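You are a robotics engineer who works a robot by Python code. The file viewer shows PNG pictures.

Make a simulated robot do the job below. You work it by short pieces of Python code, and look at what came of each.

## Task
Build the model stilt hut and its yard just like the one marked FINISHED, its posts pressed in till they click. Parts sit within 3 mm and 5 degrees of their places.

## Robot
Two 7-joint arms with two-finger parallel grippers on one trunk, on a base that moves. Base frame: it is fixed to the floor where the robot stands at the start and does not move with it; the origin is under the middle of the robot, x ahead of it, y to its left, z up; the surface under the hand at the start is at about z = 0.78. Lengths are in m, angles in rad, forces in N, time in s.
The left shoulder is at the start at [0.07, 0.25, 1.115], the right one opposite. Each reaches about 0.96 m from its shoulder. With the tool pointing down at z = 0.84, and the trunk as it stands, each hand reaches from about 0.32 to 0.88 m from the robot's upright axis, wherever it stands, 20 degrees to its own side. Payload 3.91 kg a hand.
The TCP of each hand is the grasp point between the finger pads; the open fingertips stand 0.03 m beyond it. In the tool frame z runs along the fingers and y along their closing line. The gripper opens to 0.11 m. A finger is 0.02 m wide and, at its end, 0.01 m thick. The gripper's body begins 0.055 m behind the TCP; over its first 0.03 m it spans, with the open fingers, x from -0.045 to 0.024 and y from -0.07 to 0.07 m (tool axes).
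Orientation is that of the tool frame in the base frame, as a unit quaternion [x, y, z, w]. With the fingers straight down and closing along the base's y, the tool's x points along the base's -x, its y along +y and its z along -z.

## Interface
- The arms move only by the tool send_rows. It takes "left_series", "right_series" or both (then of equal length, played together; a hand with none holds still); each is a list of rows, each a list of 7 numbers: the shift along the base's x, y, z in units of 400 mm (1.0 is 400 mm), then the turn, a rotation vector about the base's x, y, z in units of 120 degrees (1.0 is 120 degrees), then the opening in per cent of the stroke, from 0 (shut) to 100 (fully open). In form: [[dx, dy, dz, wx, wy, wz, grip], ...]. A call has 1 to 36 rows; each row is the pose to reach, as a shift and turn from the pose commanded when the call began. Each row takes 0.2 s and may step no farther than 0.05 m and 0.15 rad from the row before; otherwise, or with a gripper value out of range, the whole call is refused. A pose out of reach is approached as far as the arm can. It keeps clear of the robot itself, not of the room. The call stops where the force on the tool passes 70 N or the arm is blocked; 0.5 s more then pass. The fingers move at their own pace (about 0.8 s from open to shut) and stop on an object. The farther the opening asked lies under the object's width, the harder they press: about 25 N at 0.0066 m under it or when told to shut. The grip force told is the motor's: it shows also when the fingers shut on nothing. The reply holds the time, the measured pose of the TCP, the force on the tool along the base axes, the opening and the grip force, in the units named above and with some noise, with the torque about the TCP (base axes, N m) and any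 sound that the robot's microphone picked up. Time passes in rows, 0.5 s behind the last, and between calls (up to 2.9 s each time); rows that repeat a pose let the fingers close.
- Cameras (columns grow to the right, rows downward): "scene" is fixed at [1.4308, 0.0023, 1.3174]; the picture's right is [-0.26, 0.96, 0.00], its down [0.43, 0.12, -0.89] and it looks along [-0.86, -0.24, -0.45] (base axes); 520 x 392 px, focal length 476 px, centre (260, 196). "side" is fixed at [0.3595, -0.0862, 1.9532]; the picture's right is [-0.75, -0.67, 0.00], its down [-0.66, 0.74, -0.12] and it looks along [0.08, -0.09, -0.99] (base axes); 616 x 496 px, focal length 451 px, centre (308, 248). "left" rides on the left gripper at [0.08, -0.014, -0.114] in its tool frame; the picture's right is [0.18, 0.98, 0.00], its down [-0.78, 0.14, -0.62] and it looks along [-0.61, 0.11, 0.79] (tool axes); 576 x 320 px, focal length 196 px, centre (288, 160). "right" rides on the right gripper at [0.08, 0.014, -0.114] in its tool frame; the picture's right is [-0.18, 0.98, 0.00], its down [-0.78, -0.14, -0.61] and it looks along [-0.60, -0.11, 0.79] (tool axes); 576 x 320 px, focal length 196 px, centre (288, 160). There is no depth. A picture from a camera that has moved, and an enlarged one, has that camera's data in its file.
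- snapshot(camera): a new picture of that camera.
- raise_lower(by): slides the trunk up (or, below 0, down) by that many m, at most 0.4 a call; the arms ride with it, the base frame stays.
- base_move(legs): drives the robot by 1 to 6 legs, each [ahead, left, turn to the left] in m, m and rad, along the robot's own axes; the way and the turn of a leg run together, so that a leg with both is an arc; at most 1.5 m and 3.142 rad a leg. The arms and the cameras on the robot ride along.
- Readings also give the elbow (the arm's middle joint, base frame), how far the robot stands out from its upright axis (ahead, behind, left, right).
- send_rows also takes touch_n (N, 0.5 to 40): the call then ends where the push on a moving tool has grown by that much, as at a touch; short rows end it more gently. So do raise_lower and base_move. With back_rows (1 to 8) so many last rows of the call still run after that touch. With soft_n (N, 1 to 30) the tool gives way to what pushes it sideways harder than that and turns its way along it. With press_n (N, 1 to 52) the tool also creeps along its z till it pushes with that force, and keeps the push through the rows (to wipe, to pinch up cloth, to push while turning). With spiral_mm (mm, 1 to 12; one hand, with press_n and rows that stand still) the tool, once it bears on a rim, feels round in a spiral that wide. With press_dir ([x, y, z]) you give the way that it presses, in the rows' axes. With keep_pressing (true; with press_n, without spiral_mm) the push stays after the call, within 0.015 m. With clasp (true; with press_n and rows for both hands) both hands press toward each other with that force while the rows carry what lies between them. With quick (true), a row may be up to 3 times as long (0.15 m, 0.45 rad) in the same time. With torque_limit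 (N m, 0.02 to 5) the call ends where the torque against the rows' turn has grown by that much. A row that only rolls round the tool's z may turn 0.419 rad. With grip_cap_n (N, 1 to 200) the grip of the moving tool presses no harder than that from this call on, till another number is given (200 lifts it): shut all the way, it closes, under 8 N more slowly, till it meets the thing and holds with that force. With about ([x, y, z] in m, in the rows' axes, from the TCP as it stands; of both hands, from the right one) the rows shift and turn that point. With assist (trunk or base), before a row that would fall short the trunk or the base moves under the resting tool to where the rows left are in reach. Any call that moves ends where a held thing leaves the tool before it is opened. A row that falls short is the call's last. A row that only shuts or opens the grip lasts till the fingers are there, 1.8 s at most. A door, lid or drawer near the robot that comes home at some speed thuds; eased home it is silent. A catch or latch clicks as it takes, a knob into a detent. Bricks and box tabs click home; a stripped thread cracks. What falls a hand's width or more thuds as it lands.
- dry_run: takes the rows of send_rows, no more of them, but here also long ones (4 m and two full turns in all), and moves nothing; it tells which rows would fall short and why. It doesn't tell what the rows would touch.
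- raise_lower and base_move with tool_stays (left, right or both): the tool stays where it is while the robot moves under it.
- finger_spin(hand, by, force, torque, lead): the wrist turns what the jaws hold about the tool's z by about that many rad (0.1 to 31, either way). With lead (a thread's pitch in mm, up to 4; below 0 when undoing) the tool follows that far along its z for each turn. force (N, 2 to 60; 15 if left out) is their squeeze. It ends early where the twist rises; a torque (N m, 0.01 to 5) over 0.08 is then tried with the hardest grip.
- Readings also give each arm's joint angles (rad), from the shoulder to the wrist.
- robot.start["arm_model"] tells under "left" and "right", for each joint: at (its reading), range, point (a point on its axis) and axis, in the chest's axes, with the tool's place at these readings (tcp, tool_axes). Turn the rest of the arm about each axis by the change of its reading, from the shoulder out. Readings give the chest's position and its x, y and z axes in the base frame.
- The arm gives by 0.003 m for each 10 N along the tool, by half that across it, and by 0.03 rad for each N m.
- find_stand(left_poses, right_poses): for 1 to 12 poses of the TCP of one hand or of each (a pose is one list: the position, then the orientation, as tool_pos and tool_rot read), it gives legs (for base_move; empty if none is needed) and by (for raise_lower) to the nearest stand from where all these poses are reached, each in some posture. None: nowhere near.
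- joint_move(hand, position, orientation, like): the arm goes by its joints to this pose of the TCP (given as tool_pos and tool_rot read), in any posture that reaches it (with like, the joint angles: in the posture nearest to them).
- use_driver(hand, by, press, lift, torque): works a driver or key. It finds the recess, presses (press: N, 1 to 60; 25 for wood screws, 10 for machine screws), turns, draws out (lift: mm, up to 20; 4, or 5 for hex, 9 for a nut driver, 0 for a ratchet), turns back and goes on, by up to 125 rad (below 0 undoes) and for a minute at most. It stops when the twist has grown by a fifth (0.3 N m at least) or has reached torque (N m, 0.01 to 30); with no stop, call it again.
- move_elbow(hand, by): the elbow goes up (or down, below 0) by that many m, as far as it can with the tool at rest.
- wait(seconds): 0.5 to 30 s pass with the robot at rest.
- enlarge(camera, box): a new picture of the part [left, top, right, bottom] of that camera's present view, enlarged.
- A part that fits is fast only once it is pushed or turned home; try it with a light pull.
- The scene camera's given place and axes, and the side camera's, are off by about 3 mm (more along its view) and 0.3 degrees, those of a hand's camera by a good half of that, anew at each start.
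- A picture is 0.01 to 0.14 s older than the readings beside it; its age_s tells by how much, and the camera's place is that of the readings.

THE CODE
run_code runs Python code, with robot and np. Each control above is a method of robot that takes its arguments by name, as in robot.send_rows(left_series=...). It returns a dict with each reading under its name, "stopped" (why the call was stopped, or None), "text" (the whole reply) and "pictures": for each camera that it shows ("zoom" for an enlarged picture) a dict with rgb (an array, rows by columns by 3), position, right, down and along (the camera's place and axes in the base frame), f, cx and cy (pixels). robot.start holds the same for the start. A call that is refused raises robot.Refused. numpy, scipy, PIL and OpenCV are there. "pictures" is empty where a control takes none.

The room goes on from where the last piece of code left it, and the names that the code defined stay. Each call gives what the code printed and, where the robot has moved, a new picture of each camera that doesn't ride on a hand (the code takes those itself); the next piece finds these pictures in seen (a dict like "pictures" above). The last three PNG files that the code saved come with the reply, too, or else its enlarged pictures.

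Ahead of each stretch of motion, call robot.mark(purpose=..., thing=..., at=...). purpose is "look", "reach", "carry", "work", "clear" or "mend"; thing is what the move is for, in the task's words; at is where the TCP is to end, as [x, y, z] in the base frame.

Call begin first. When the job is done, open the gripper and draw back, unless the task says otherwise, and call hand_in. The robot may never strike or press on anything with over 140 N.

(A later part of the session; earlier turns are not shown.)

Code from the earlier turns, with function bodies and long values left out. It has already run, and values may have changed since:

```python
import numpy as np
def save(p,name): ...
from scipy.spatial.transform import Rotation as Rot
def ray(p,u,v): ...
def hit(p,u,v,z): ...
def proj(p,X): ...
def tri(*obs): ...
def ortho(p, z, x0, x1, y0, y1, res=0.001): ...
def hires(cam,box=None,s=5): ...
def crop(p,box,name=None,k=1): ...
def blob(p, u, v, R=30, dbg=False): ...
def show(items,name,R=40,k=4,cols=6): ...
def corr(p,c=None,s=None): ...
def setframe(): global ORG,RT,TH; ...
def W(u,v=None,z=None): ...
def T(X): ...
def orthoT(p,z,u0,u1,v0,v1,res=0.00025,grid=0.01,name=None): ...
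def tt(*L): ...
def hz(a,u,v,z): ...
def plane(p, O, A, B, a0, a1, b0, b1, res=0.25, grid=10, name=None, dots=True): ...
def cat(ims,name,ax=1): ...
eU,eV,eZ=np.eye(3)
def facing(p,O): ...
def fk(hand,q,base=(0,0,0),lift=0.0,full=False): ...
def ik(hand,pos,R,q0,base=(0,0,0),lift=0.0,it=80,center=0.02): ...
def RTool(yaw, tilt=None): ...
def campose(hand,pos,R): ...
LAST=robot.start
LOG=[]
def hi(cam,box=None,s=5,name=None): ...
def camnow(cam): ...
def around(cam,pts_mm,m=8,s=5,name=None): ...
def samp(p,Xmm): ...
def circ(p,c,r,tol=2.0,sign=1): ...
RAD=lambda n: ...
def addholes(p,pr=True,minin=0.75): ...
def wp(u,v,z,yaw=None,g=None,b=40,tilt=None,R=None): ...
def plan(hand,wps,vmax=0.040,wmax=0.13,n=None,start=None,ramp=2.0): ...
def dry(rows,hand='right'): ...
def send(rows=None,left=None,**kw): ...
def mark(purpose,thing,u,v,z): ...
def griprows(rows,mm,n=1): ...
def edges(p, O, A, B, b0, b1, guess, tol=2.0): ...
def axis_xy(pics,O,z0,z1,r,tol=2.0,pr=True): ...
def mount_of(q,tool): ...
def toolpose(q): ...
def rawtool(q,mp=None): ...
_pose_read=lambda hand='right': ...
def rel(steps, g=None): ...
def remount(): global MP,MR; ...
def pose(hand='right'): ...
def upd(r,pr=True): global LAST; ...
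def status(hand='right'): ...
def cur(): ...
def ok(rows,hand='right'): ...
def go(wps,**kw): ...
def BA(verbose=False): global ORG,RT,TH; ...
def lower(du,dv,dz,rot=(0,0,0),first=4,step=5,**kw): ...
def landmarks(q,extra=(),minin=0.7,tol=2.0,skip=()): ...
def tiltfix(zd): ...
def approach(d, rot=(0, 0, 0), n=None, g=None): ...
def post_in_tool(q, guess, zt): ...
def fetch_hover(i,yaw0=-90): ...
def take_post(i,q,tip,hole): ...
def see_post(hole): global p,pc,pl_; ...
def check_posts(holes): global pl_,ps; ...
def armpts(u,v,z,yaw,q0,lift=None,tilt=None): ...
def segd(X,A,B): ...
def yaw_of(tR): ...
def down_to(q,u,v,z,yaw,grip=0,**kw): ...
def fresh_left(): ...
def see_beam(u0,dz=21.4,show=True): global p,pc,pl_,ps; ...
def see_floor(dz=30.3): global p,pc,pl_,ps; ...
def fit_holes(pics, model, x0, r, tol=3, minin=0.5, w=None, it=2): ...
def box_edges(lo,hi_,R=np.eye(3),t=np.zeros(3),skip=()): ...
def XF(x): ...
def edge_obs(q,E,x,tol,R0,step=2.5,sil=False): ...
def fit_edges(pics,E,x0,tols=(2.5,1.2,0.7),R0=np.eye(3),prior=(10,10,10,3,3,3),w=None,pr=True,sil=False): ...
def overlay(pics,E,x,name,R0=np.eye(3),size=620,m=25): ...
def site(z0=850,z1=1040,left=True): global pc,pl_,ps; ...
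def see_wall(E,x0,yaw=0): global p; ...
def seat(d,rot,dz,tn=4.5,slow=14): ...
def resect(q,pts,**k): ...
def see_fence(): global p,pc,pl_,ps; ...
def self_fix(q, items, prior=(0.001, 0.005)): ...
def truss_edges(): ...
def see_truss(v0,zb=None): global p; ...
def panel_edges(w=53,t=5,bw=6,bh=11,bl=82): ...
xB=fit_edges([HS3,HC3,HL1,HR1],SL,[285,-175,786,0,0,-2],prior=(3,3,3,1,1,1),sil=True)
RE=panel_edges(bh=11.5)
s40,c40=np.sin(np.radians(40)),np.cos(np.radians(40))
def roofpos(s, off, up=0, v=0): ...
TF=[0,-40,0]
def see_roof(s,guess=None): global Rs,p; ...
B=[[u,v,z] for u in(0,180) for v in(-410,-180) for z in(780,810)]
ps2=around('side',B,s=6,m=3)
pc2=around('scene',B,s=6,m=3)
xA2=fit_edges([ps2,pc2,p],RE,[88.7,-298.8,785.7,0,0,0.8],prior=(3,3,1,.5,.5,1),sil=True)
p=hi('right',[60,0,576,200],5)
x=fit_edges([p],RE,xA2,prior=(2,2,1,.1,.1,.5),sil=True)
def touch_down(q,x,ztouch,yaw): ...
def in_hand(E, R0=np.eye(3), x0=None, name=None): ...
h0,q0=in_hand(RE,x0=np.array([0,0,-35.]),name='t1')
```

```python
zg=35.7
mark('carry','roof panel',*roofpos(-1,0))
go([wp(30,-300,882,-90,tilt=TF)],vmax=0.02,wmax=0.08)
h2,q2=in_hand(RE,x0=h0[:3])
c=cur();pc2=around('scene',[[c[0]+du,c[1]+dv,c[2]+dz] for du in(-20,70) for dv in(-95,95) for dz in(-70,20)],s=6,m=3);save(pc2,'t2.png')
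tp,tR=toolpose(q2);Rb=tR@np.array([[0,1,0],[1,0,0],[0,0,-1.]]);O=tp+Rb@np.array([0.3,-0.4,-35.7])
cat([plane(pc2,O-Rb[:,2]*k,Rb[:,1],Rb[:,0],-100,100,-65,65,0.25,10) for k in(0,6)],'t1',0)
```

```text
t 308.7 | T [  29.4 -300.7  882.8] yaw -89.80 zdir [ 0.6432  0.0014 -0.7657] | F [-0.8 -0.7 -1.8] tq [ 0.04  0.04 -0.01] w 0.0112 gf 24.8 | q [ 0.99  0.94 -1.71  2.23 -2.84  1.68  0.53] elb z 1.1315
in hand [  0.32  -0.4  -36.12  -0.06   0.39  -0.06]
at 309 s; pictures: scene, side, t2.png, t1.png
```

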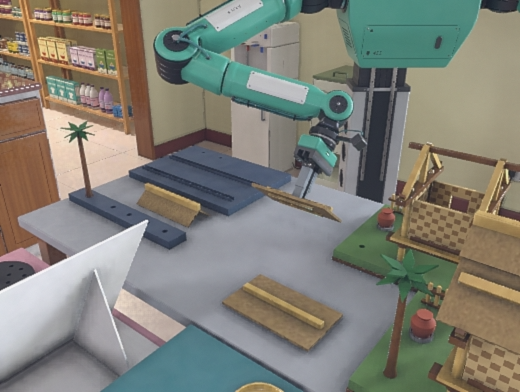

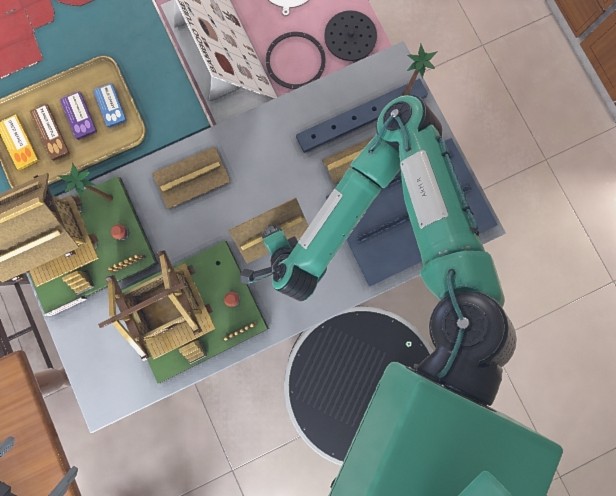

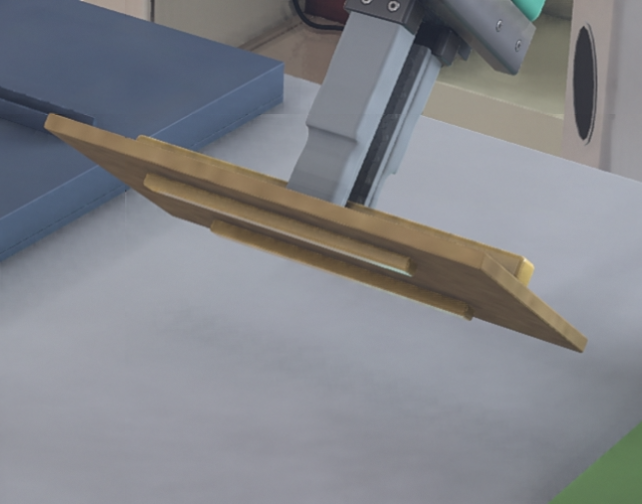

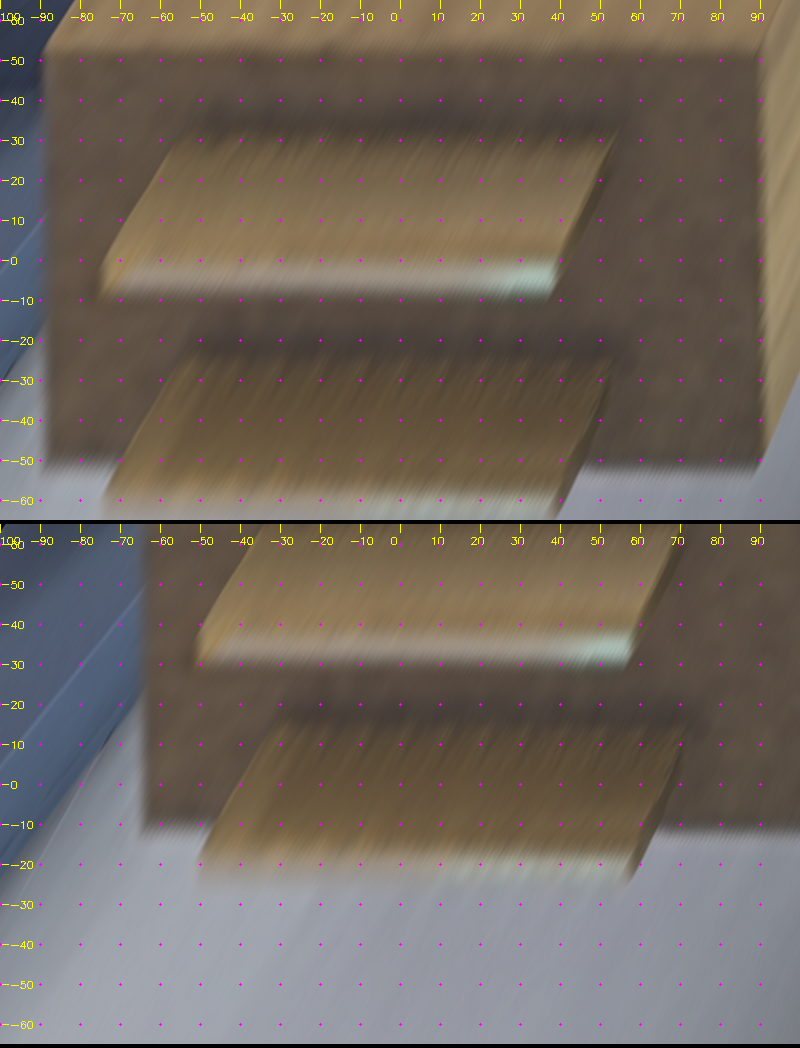

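```python
go([wp(*roofpos(-1,48,2,-225),-90,tilt=TF,b=45),wp(*roofpos(-1,42,2),-90,tilt=TF,b=16),wp(*roofpos(-1,19,2.5),-90,tilt=TF)],vmax=0.024,ramp=4)
if LAST['right_width']>0.008:
    x=see_roof(-1);h3,_=in_hand(RE,x0=h0[:3])
```

```text
t 314.4 | T [ -83.7   -0.4 1036.8] yaw -90.22 zdir [ 0.6419 -0.0026 -0.7668] | F [ 0.3 -0.5 -0.9] tq [0.03 0.03 0.  ] w 0.0112 gf 25.0 | q [ 1.74  0.04 -1.97  1.77 -1.96  1.67  0.85] elb z 1.3343
left no landmarks
left fix: holes 1 edge pts 199 inl 174 [ 0.42 -0.67 -0.83] [-0.01  0.05  0.02] 
fit [ -60.12   -1.76 1010.39   -0.15   -0.06   -0.35] ['side 87/144', 'scene 152/164', 'left 223/288']
off normal 19.45, up slope 2.46, v -1.76 rot [-0.15 -0.06 -0.35]
in hand [  0.29  -0.35 -36.06  -0.06   0.42  -0.08]
at 314 s; pictures: scene, side, t1.png
```

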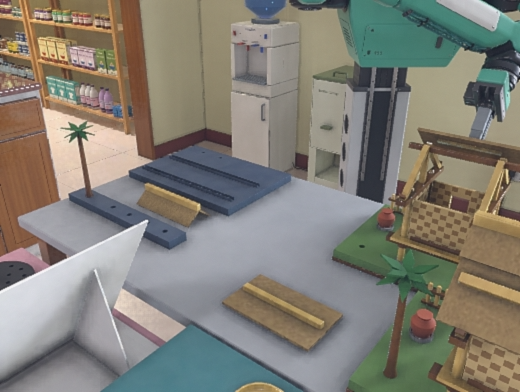

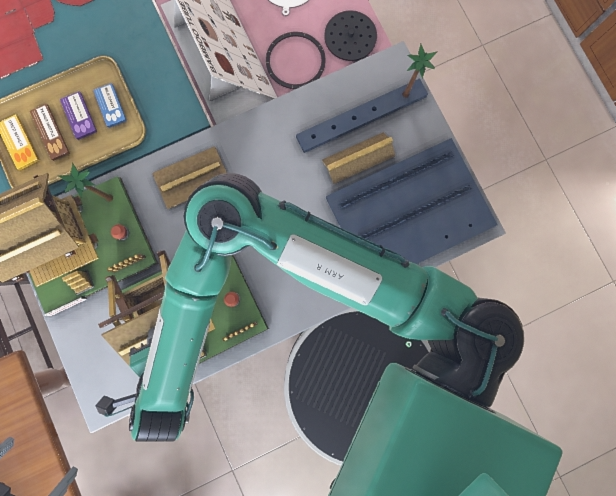

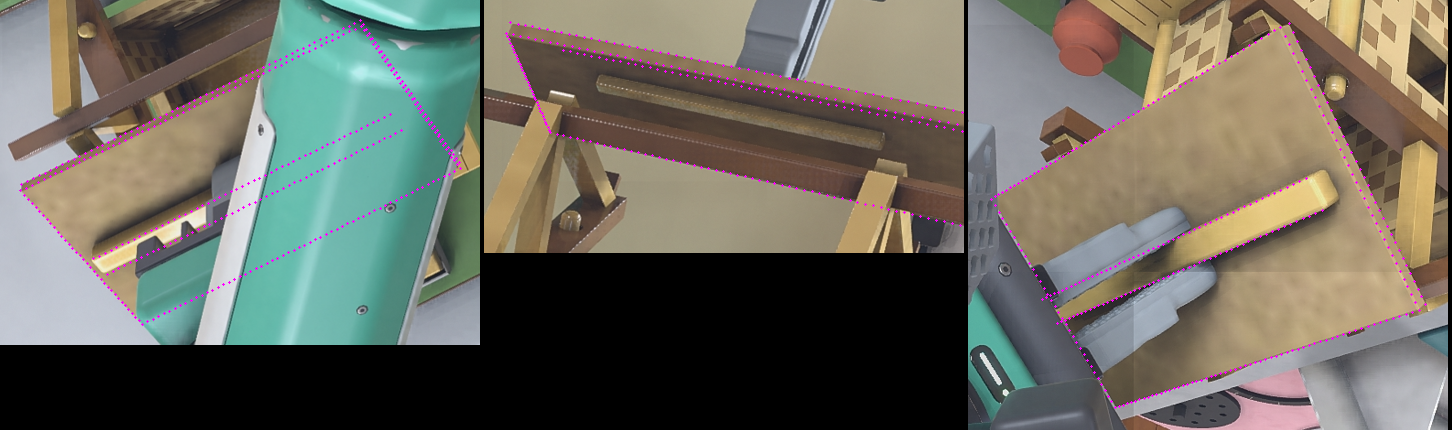

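```python
def lay(s,off,dv,dup,rot,tn=3.5):
    n=np.array([s*s40,0,c40]);d=np.array([-s*c40,0,s40]);ks=[2,5]+list(np.arange(8.5,off,3.5))+[off+0.3,off+2]
    return send(rel([(*(-n*k+(d*dup+eV*dv)*f),*(np.array(rot)*f)) for k,f in zip(ks,[0.7]+[1]*30)]),touch_n=tn)
lay(-1,19.4,2.0,-0.3,(0.15,0,0.3))
x=see_roof(-1)
```

```text
t 316.5 | T [ -70.4    3.6 1023.2] yaw -90.27 zdir [ 0.6431 -0.002  -0.7658] | F [ 0.8 -0.4 -0.7] tq [0.03 0.02 0.02] w 0.0112 gf 25.1 | q [ 1.72  0.05 -2.    1.74 -1.98  1.64  0.84] elb z 1.3249
   >> stopped in row 8 (right hand): the force on the tool changed by as much as was asked; the commanded pose now lies on the row's line, as far along as the tool got
left no landmarks
left fix: holes 0 edge pts 198 inl 176 [ 0.52 -0.23 -0.66] [0.04 0.04 0.02] 
fit [-48.23   1.11 995.35  -0.04  -0.05  -0.25] ['side 112/137', 'scene 127/211', 'left 230/244']
off normal 0.30, up slope 1.91, v 1.11 rot [-0.04 -0.05 -0.25]
at 317 s; pictures: scene, side, t1.png
```

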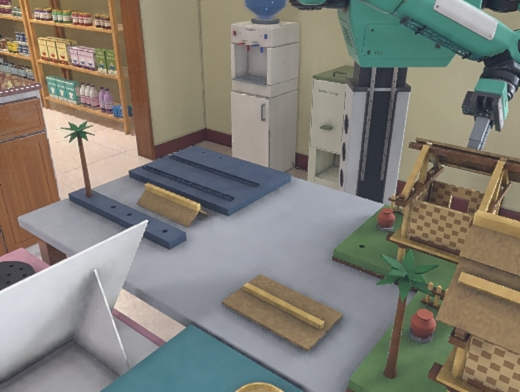

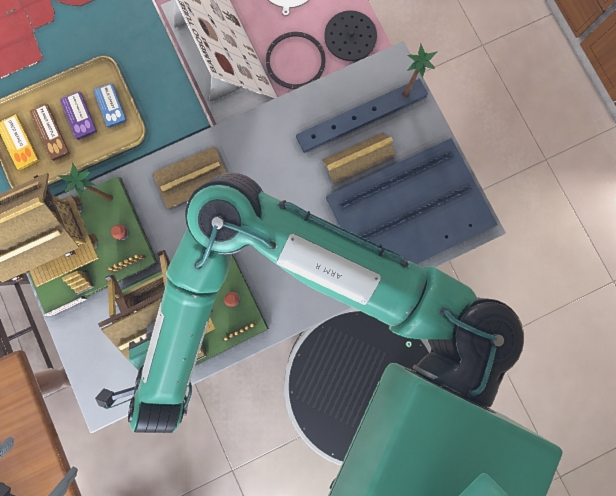

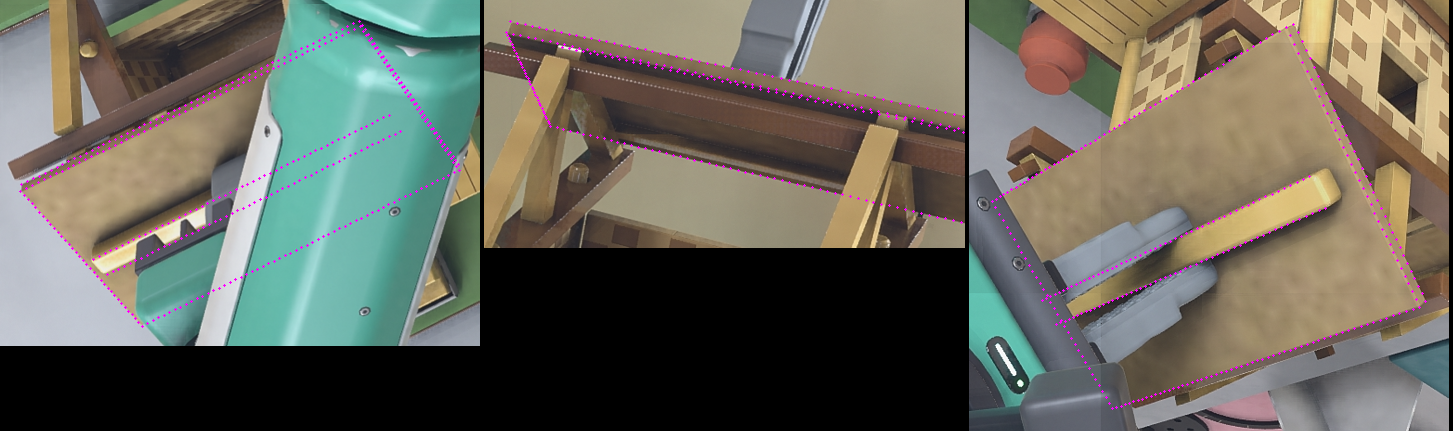

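```python
def slide(s,up,dv):
    d=np.array([-s*c40,0,s40]);return send(rel([(*(-d*k+eV*dv),) for k in(up*0.5,up,up+0.5)]),touch_n=2.5)
slide(-1,1.9,-0.7)
mark('clear','roof panel',*roofpos(-1,45))
send(rel([(0,0,0)],28))
x=see_roof(-1,[-49.5,0.5,993.9,0,0,0])
```

```text
t 317.3 | T [ -72.9    2.9 1020.5] yaw -90.10 zdir [ 0.6416 -0.0004 -0.767 ] | F [-1.2  0.9  1.1] tq [0.06 0.06 0.01] w 0.0112 gf 25.3 | q [ 1.72  0.05 -2.    1.75 -1.99  1.64  0.84] elb z 1.3275
t 317.9 | T [ -74.7    1.6 1020.6] yaw -90.00 zdir [ 0.6412  0.0056 -0.7673] | F [-1.2 -0.3  1.1] tq [-0.01 -0.04  0.02] w 0.0282 gf 0.1 | q [ 1.72  0.05 -2.    1.75 -1.99  1.64  0.85] elb z 1.3228
left resect n 1 rms 0.01 d [ 0.12 -0.14 -0.04] [0.099 0.087 0.005] 
left fix: holes 1 edge pts 193 inl 177 [ 0.24 -0.5  -0.74] [0.   0.06 0.03] 
fit [-49.58   0.54 994.15  -0.06  -0.06  -0.1 ] ['side 86/136', 'scene 139/213', 'left 215/244']
off normal 0.24, up slope 0.10, v 0.54 rot [-0.06 -0.06 -0.1 ]
at 318 s; pictures: scene, side, t1.png
```

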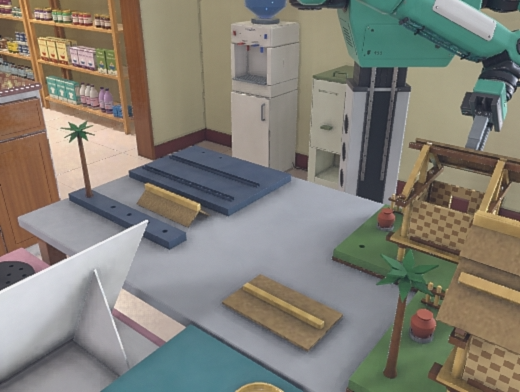

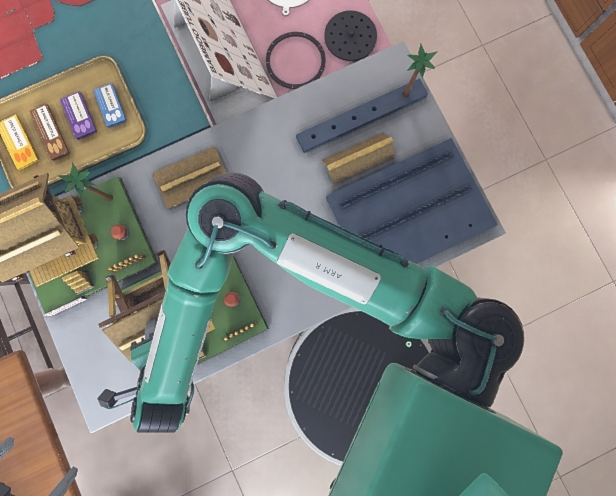

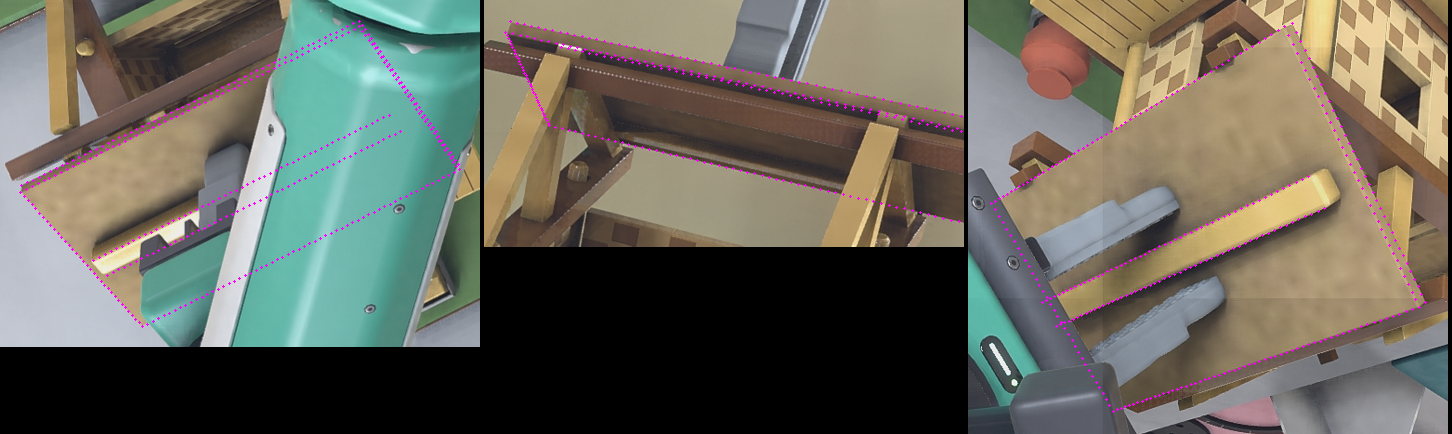

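```python
xRF=x.copy();c=cur();n_=np.array([-s40,0,c40])
mark('reach','roof panel',*xB[:2],821)
go([wp(*(c+n_*52),-90,tilt=TF,b=22),wp(-55,-200,1075,-90.5,tilt=[0,-22,0],b=70),wp(235,-185,960,-92,b=70),wp(*xB[:2],890,-92.05,b=25),wp(*xB[:2],843,-92.05)])
p=hi('right',[60,0,576,200],5)
x=fit_edges([p],RE,xB,prior=(2,2,1,.1,.1,.5),sil=True);overlay([p],RE,x,'t1',size=600)
```

```text
t 322.2 | T [ 287.6 -177.   842.1] yaw -91.75 zdir [ 0.0031 -0.0027 -1.    ] | F [-0.3  0.6  0.6] tq [-0.03  0.01 -0.02] w 0.0282 gf 0.1 | q [ 1.35  0.56 -1.86  0.92 -1.48  1.13 -0.52] elb z 1.1893
fit [ 285.4  -175.85  784.71    0.09    0.37   -2.1 ] ['right 184/187']
at 322 s; pictures: scene, side, t1.png
```

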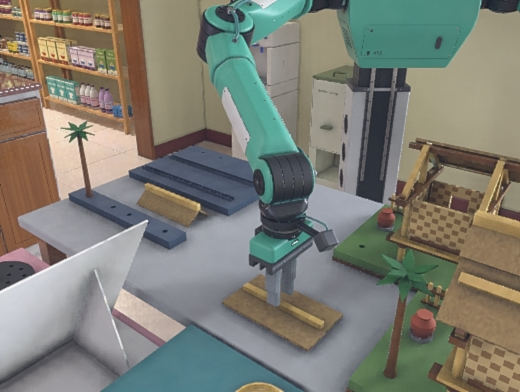

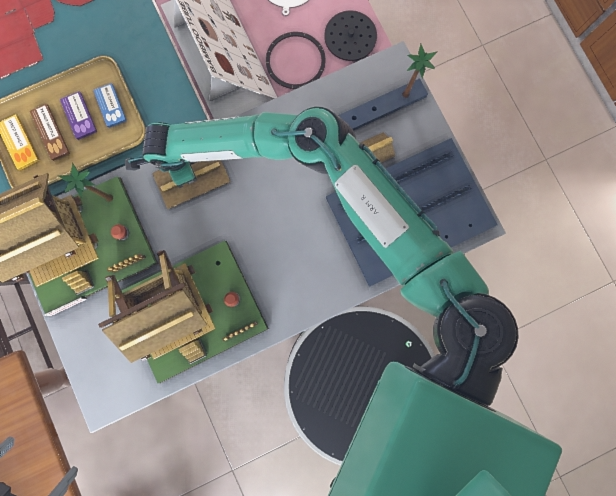

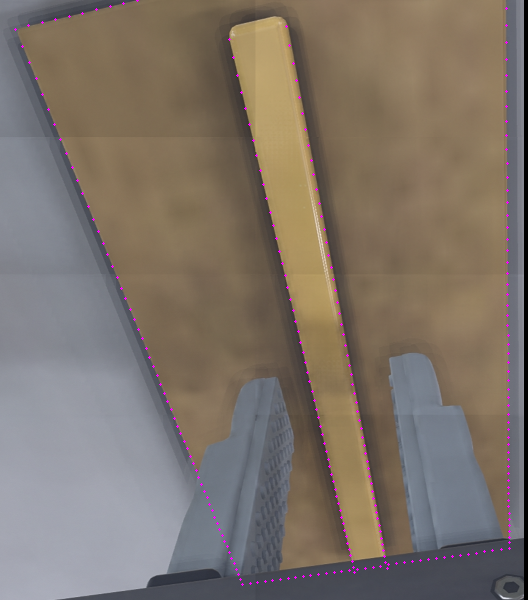

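```python
print(x)
status()
```

```text
[ 285.3956 -175.8488  784.7082    0.0867    0.3703   -2.1016]
t 322.2 | T [ 287.6 -177.   842.1] yaw -91.75 zdir [ 0.0031 -0.0027 -1.    ] | F [-0.3  0.6  0.6] tq [-0.03  0.01 -0.02] w 0.0282 gf 0.1 | q [ 1.35  0.56 -1.86  0.92 -1.48  1.13 -0.52] elb z 1.1893
at 322 s; pictures: none, as the robot has not moved
```

```python
r=touch_down(p,x,x[2]+35,-90+x[5]);print(r['stopped']);status()
r=send(rel([(0,0,0)],0));status()
h0,q=in_hand(RE,x0=np.array([0,0,-35.]),name='t1')
```

```text
t 324.3 | T [ 285.8 -173.6  821.4] yaw -92.29 zdir [-0.0035  0.0035 -1.    ] | F [ 0.2 -0.2  0.6] tq [ 0.01 -0.02 -0.01] w 0.0283 gf 0.1 | q [ 1.31  0.54 -1.85  0.87 -1.47  1.11 -0.53] elb z 1.174
   >> stopped in row 8 (right hand): the force on the tool changed by as much as was asked; the commanded pose now lies on the row's line, as far along as the tool got
stopped in row 8 (right hand): the force on the tool changed by as much as was asked; the commanded pose now lies on the row's line, as far along as the tool got
t 324.3 | T [ 285.8 -173.6  821.4] yaw -92.29 zdir [-0.0035  0.0035 -1.    ] | F [ 0.2 -0.2  0.6] tq [ 0.01 -0.02 -0.01] w 0.0283 gf 0.1 | q [ 1.31  0.54 -1.85  0.87 -1.47  1.11 -0.53] elb z 1.174
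   >> stopped in row 8 (right hand): the force on the tool changed by as much as was asked; the commanded pose now lies on the row's line, as far along as the tool got
t 325.6 | T [ 285.5 -173.5  821.6] yaw -92.30 zdir [-0.0031  0.0018 -1.    ] | F [ 0.1 -0.4  1.9] tq [-0.2  -0.09 -0.04] w 0.0113 gf 24.9 | q [ 1.31  0.54 -1.85  0.87 -1.47  1.11 -0.53] elb z 1.1775
t 325.6 | T [ 285.5 -173.5  821.6] yaw -92.30 zdir [-0.0031  0.0018 -1.    ] | F [ 0.1 -0.4  1.9] tq [-0.2  -0.09 -0.04] w 0.0113 gf 24.9 | q [ 1.31  0.54 -1.85  0.87 -1.47  1.11 -0.53] elb z 1.1775
in hand [  0.29   0.76 -35.97  -0.01   0.35  -0.11]
at 326 s; pictures: scene, side, t1.png
```

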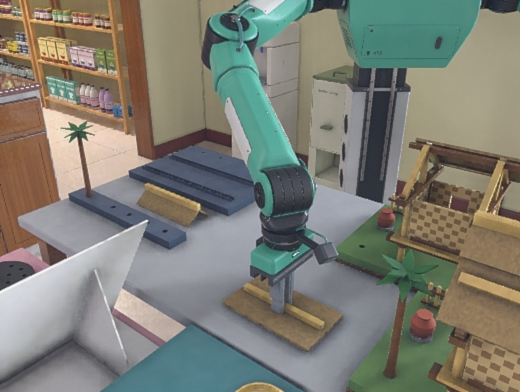

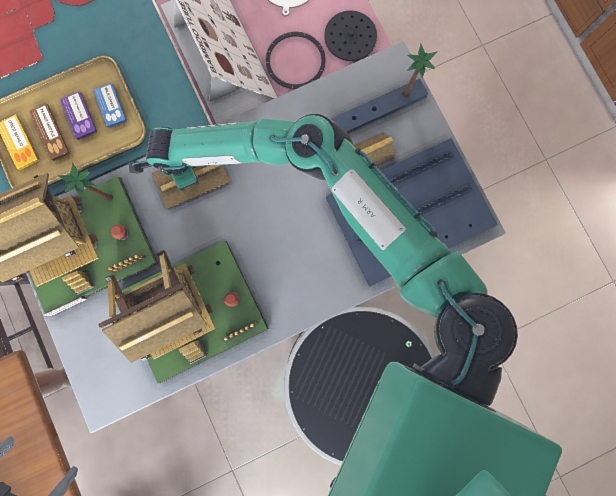

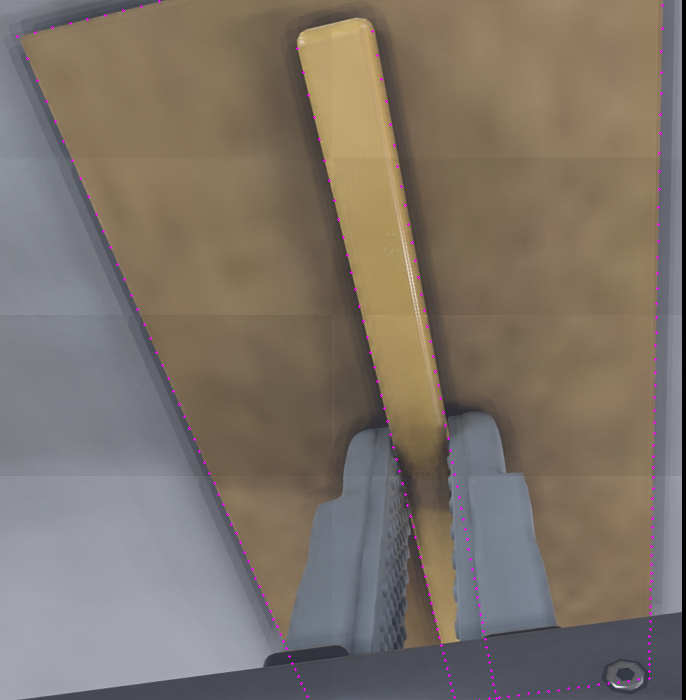

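```python
zg=35.8
mark('carry','roof panel',*roofpos(1,0))
tl=[0,40,0]
wps=[wp(284,-176,856,-91.5,b=25),wp(205,-215,915,-90,tilt=tl,b=50),wp(*roofpos(1,48,2,-215),-90,tilt=tl,b=55),wp(*roofpos(1,42,2),-90,tilt=tl,b=20),wp(*roofpos(1,19,2.5),-90,tilt=tl)]
rows=plan('right',wps,vmax=0.024,ramp=4);print(len(rows),ok(rows))
a=np.array(rows);print(np.round(np.linalg.norm(np.diff(a[:,:3],axis=0),axis=1)*400,1));print(np.round(np.linalg.norm(np.diff(a[:,3:6],axis=0),axis=1)*120,1))
```

```text
27 True
[ 9.  14.7 17.2 19.  19.6 19.5 19.2 20.3 23.7 23.8 23.8 23.8 23.9 23.7 23.4 23.5 23.9 23.8 23.8 23.8 23.8 23.8 20.9 14.   8.9  3.1]
[0.2 0.4 4.6 7.4 7.4 7.4 7.4 5.8 0.  0.  0.  0.  0.  0.  0.  0.  0.  0.  0.  0.  0.  0.  0.  0.  0.  0. ]
at 326 s; pictures: scene, side
```

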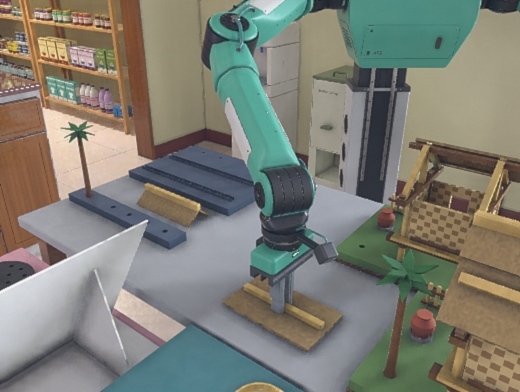

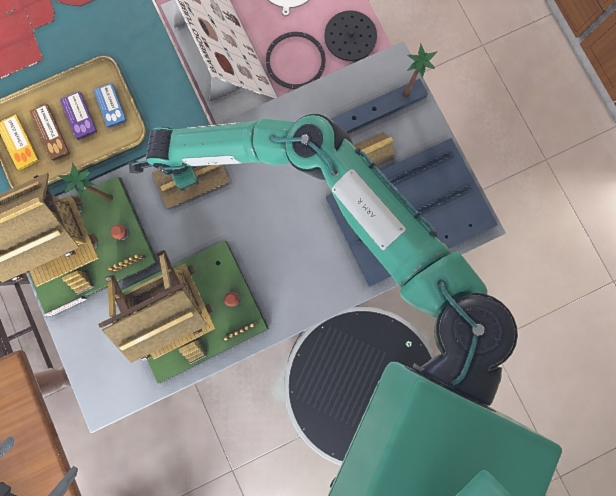

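```python
r=go(wps,vmax=0.024,wmax=0.1,ramp=4);print(r['stopped'])
x=see_roof(1)
```

```text
t 331.9 | T [  81.4   -0.6 1037.3] yaw -89.99 zdir [-0.6414  0.0003 -0.7672] | F [ 0.8  0.2 -1.3] tq [-0.01 -0.01 -0.01] w 0.0113 gf 25.3 | q [ 1.47  0.3  -1.62  0.89 -0.94  1.67 -0.32] elb z 1.2307
None
left no landmarks
left fix: holes 1 edge pts 190 inl 168 [ 0.35 -0.6  -0.79] [-0.01  0.07  0.02] 
fit [  58.8    -0.57 1008.93   -0.12   -0.1    -0.19] ['side 171/270', 'scene 148/228', 'left 170/261']
off normal 17.49, up slope 2.53, v -0.57 rot [-0.12 -0.1  -0.19]
at 332 s; pictures: scene, side, t1.png
```

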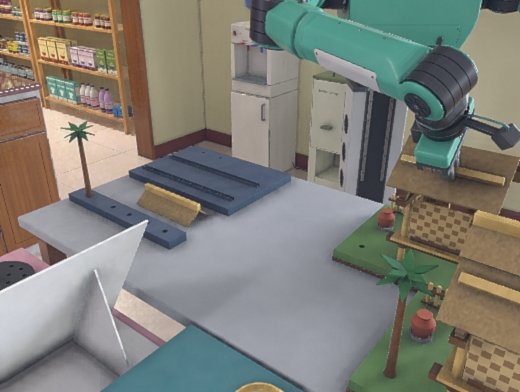

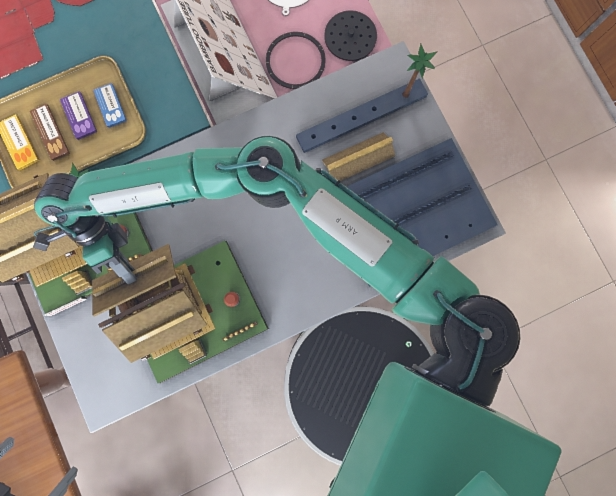

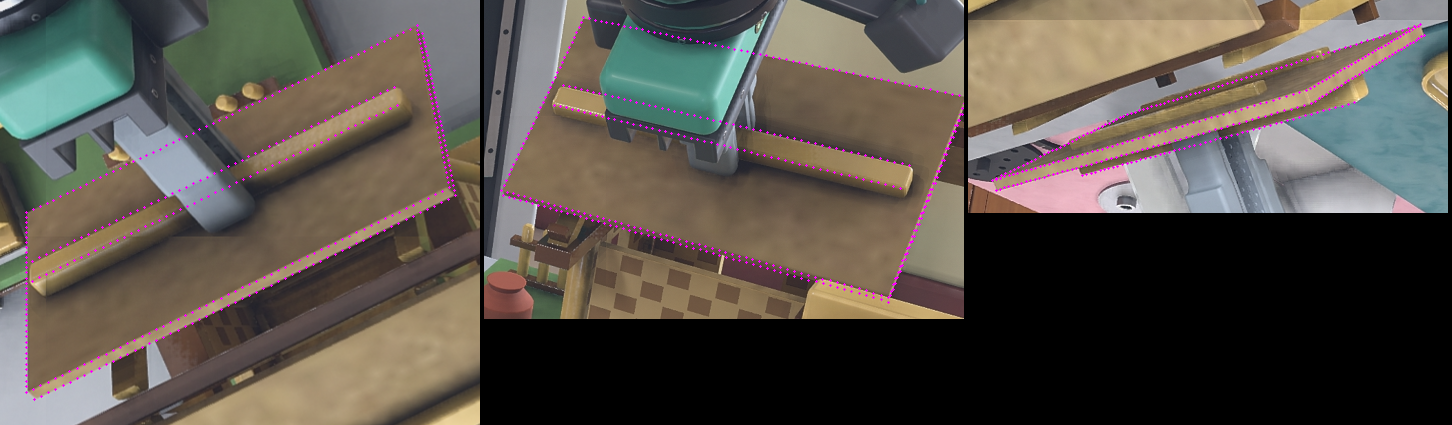

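```python
r=lay(1,17.5,0.8,-0.3,(0.1,0.1,0.15));print(r['stopped'])
x=see_roof(1)
```

```text
t 334.2 | T [  71.6   -0.5 1023.2] yaw -90.01 zdir [-0.6406  0.0001 -0.7678] | F [ 0.7 -0.1 -1.4] tq [ 0.02 -0.02 -0.01] w 0.0113 gf 24.7 | q [ 1.45  0.3  -1.62  0.92 -0.94  1.64 -0.31] elb z 1.2245
   >> stopped in row 7 (right hand): the force on the tool changed by as much as was asked; the commanded pose now lies on the row's line, as far along as the tool got
stopped in row 7 (right hand): the force on the tool changed by as much as was asked; the commanded pose now lies on the row's line, as far along as the tool got
left resect n 1 rms 0.01 d [ 0.15 -0.14 -0.04] [0.104 0.107 0.008] 
left fix: holes 1 edge pts 188 inl 168 [ 0.61 -0.51 -0.56] [0.01 0.04 0.01] 
fit [ 48.46   0.56 995.98  -0.08   0.12  -0.13] ['side 180/281', 'scene 136/207', 'left 122/232']
off normal 0.92, up slope 2.13, v 0.56 rot [-0.08  0.12 -0.13]
at 334 s; pictures: scene, side, t1.png
```

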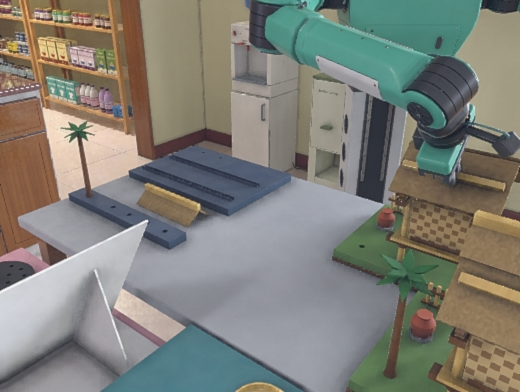

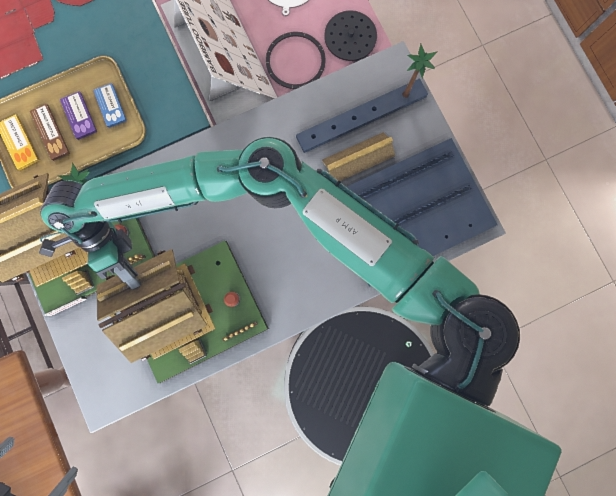

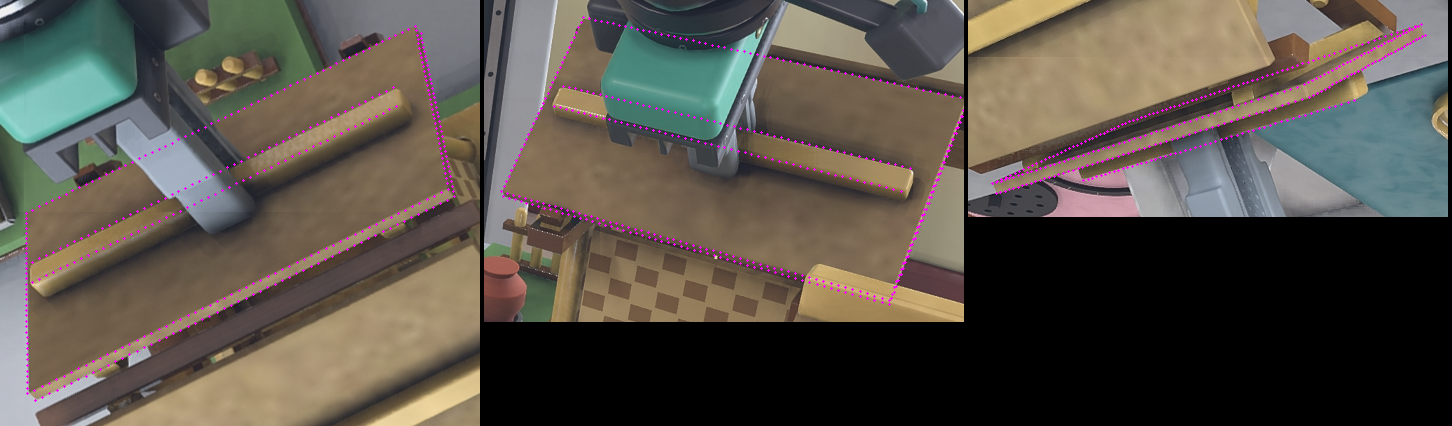

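```python
print(xRF)
r=slide(1,2.2,0);print(r['stopped'])
mark('clear','roof panel',*roofpos(1,45))
r=send(rel([(0,0,0)],28))
xRB=see_roof(1,[49.5,0.5,993.9,0,0,0])
```

```text
[-49.5788   0.5425 994.1511  -0.0583  -0.0609  -0.0963]
t 335.7 | T [  72.8   -0.8 1021.8] yaw -89.98 zdir [-0.6403 -0.0002 -0.7681] | F [ 0.7  0.8 -0.3] tq [-0.   -0.02  0.  ] w 0.0113 gf 25.5 | q [ 1.45  0.31 -1.62  0.92 -0.95  1.64 -0.31] elb z 1.2222
None
t 336.3 | T [  73.9   -0.8 1022.4] yaw -90.01 zdir [-0.6403 -0.0003 -0.7682] | F [-0.2  0.3 -0.1] tq [ 0.01 -0.01 -0.01] w 0.0281 gf 0.0 | q [ 1.45  0.3  -1.62  0.91 -0.95  1.64 -0.32] elb z 1.219
left resect n 1 rms 0.01 d [ 0.13 -0.14 -0.04] [0.101 0.092 0.006] 
left fix: holes 1 edge pts 188 inl 173 [ 0.35 -0.33 -0.58] [0.02 0.06 0.02] 
fit [ 50.35  -0.84 994.22   0.     0.22  -0.1 ] ['side 180/269', 'scene 107/206', 'left 129/236']
off normal 0.79, up slope -0.45, v -0.84 rot [ 0.    0.22 -0.1 ]
at 336 s; pictures: scene, side, t1.png
```

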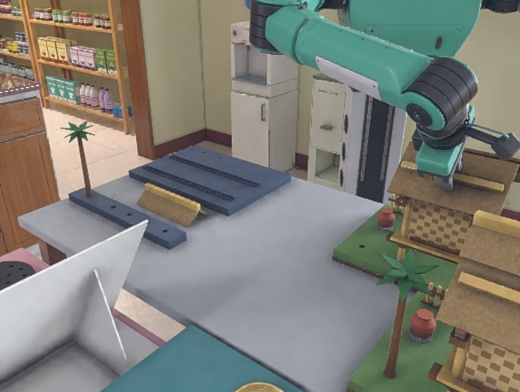

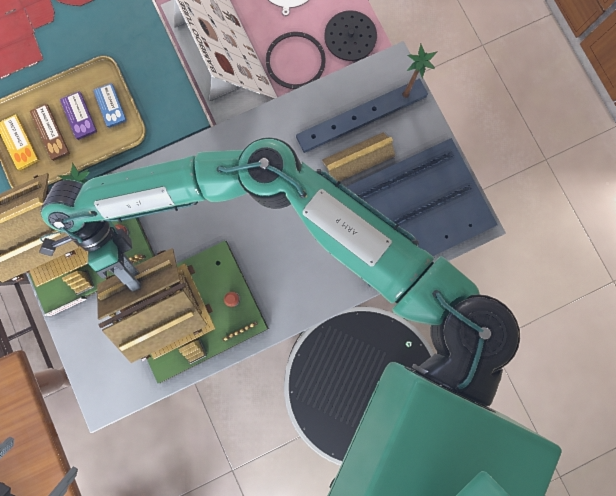

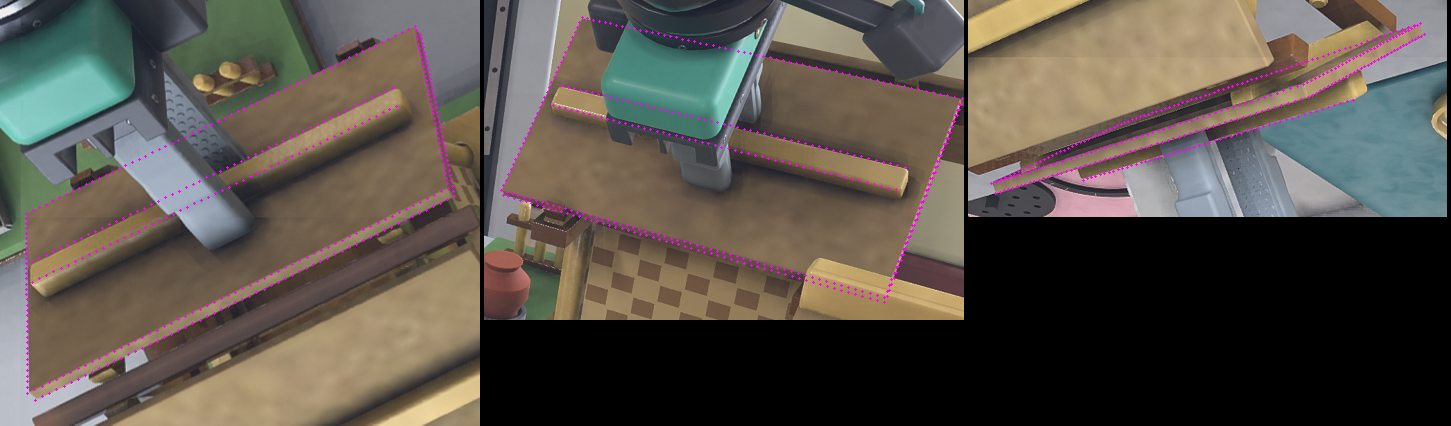

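```python
B=[[139+a,-595+b,z] for a in(-45,45) for b in(-100,100) for z in(780,830)]
cs=around('side',B,s=6,m=3);cc=around('scene',B,s=6,m=3)
# cap model: origin at inner apex; sides 45 long, 3.5 thick; bar
def capE(L=45.,th=3.5,bw=6,b0=0,b1=15,hl=90,bl=90):
    E=[]
    for s in(-1,1):
        R=Rot.from_euler('y',40*s,degrees=True).as_matrix()
        lo,hi_=([0,-hl,0],[L,hl,th]) if s>0 else ([-L,-hl,0],[0,hl,th])
        E+=box_edges(lo,hi_,R,skip=[(0,0 if s>0 else 1)])
    E+=box_edges([-bw,-bl,b0],[bw,bl,b1],skip=[(2,0)])
    return E
CE=capE()
xC=fit_edges([cs,cc],CE,[139,-595,809,0,0,-1],(5,2.5,1.2),prior=(10,10,3,0.3,0.3,3),sil=True)
overlay([cs,cc],CE,xC,'t1',size=800)
cat([cs['rgb'],cc['rgb']],'t2')
```

```text
fit [ 137.18 -595.88  809.36    0.17   -0.71   -1.49] ['side 236/263', 'scene 170/270']
at 336 s; pictures: t1.png, t2.png
```

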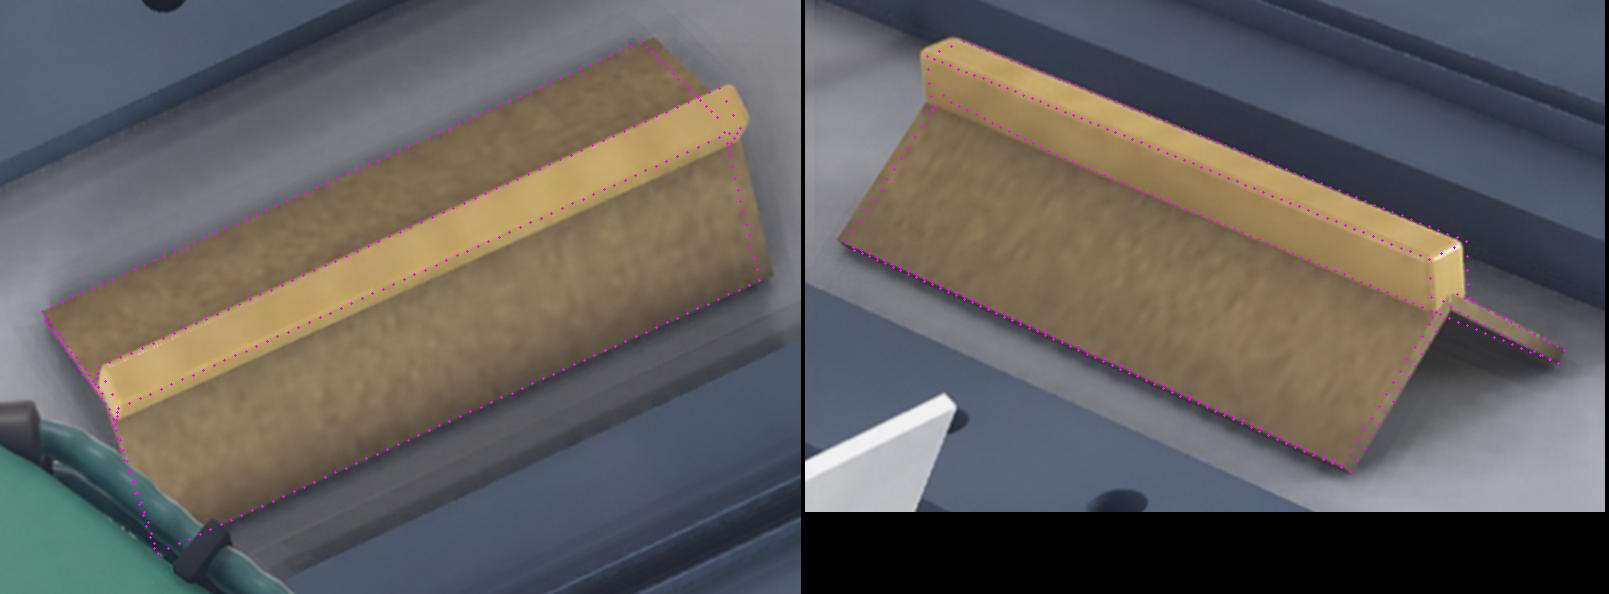

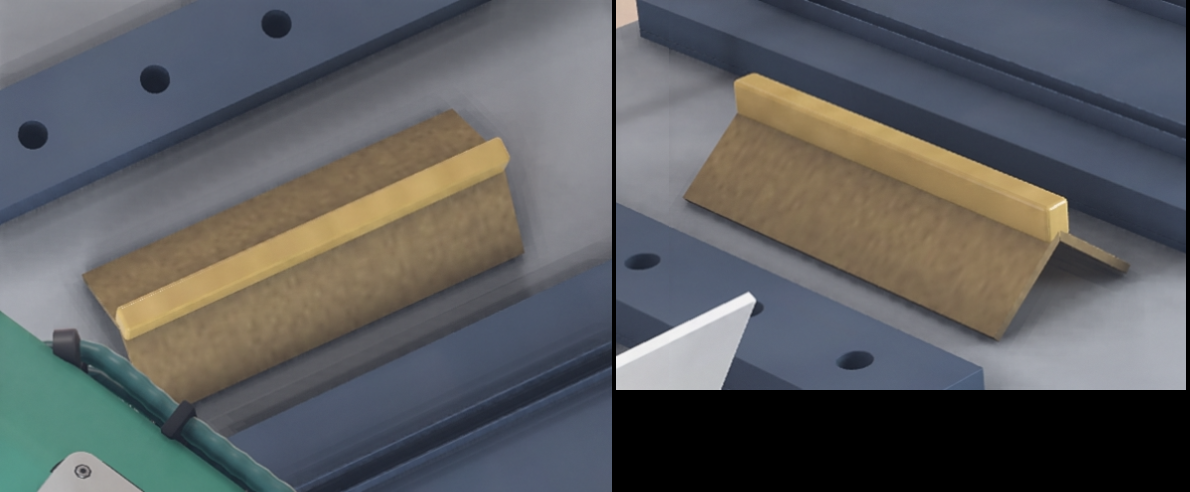

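```python
CE=capE(hl=92,bl=92)
xC=fit_edges([cs,cc],CE,[137.2,-597,809,0,0,-1.4],(3,1.5,0.8),prior=(10,10,3,0.1,0.1,3),sil=True)
mark('reach','ridge cap',xC[0],xC[1],841)
wps=[wp(*roofpos(1,55,0,-1),-90,tilt=tl,b=30),wp(135,-220,1040,b=80),wp(xC[0],xC[1],925,-90+xC[5],b=50),wp(xC[0],xC[1],867,-90+xC[5])]
rows=plan('right',wps,vmax=0.042);print(len(rows),ok(rows))
r=go(wps,vmax=0.042)
p=hi('right',[0,0,576,240],5)
tp,tR=toolpose(p);print(tp)
x=fit_edges([p],CE,xC,(4,2,0.8),prior=(10,10,2,0.3,0.3,3),sil=True)
overlay([p],CE,x,'t1',size=1100)
```

```text
fit [ 137.15 -597.79  809.31    0.15   -0.69   -1.51] ['side 273/297', 'scene 204/294']
19 True
t 341.0 | T [ 137.1 -597.1  864.4] yaw -91.28 zdir [-0.0028  0.0031 -1.    ] | F [0.2 0.3 0.1] tq [0.03 0.02 0.  ] w 0.0281 gf 0.0 | q [ 1.21  1.66 -1.83  1.87 -1.74  0.97 -0.62] elb z 1.2682
[ 137.0827 -597.072   864.4256]
fit [ 138.65 -597.1   808.59    0.39    0.22   -1.61] ['right 187/202']
at 341 s; pictures: scene, side, t1.png
```

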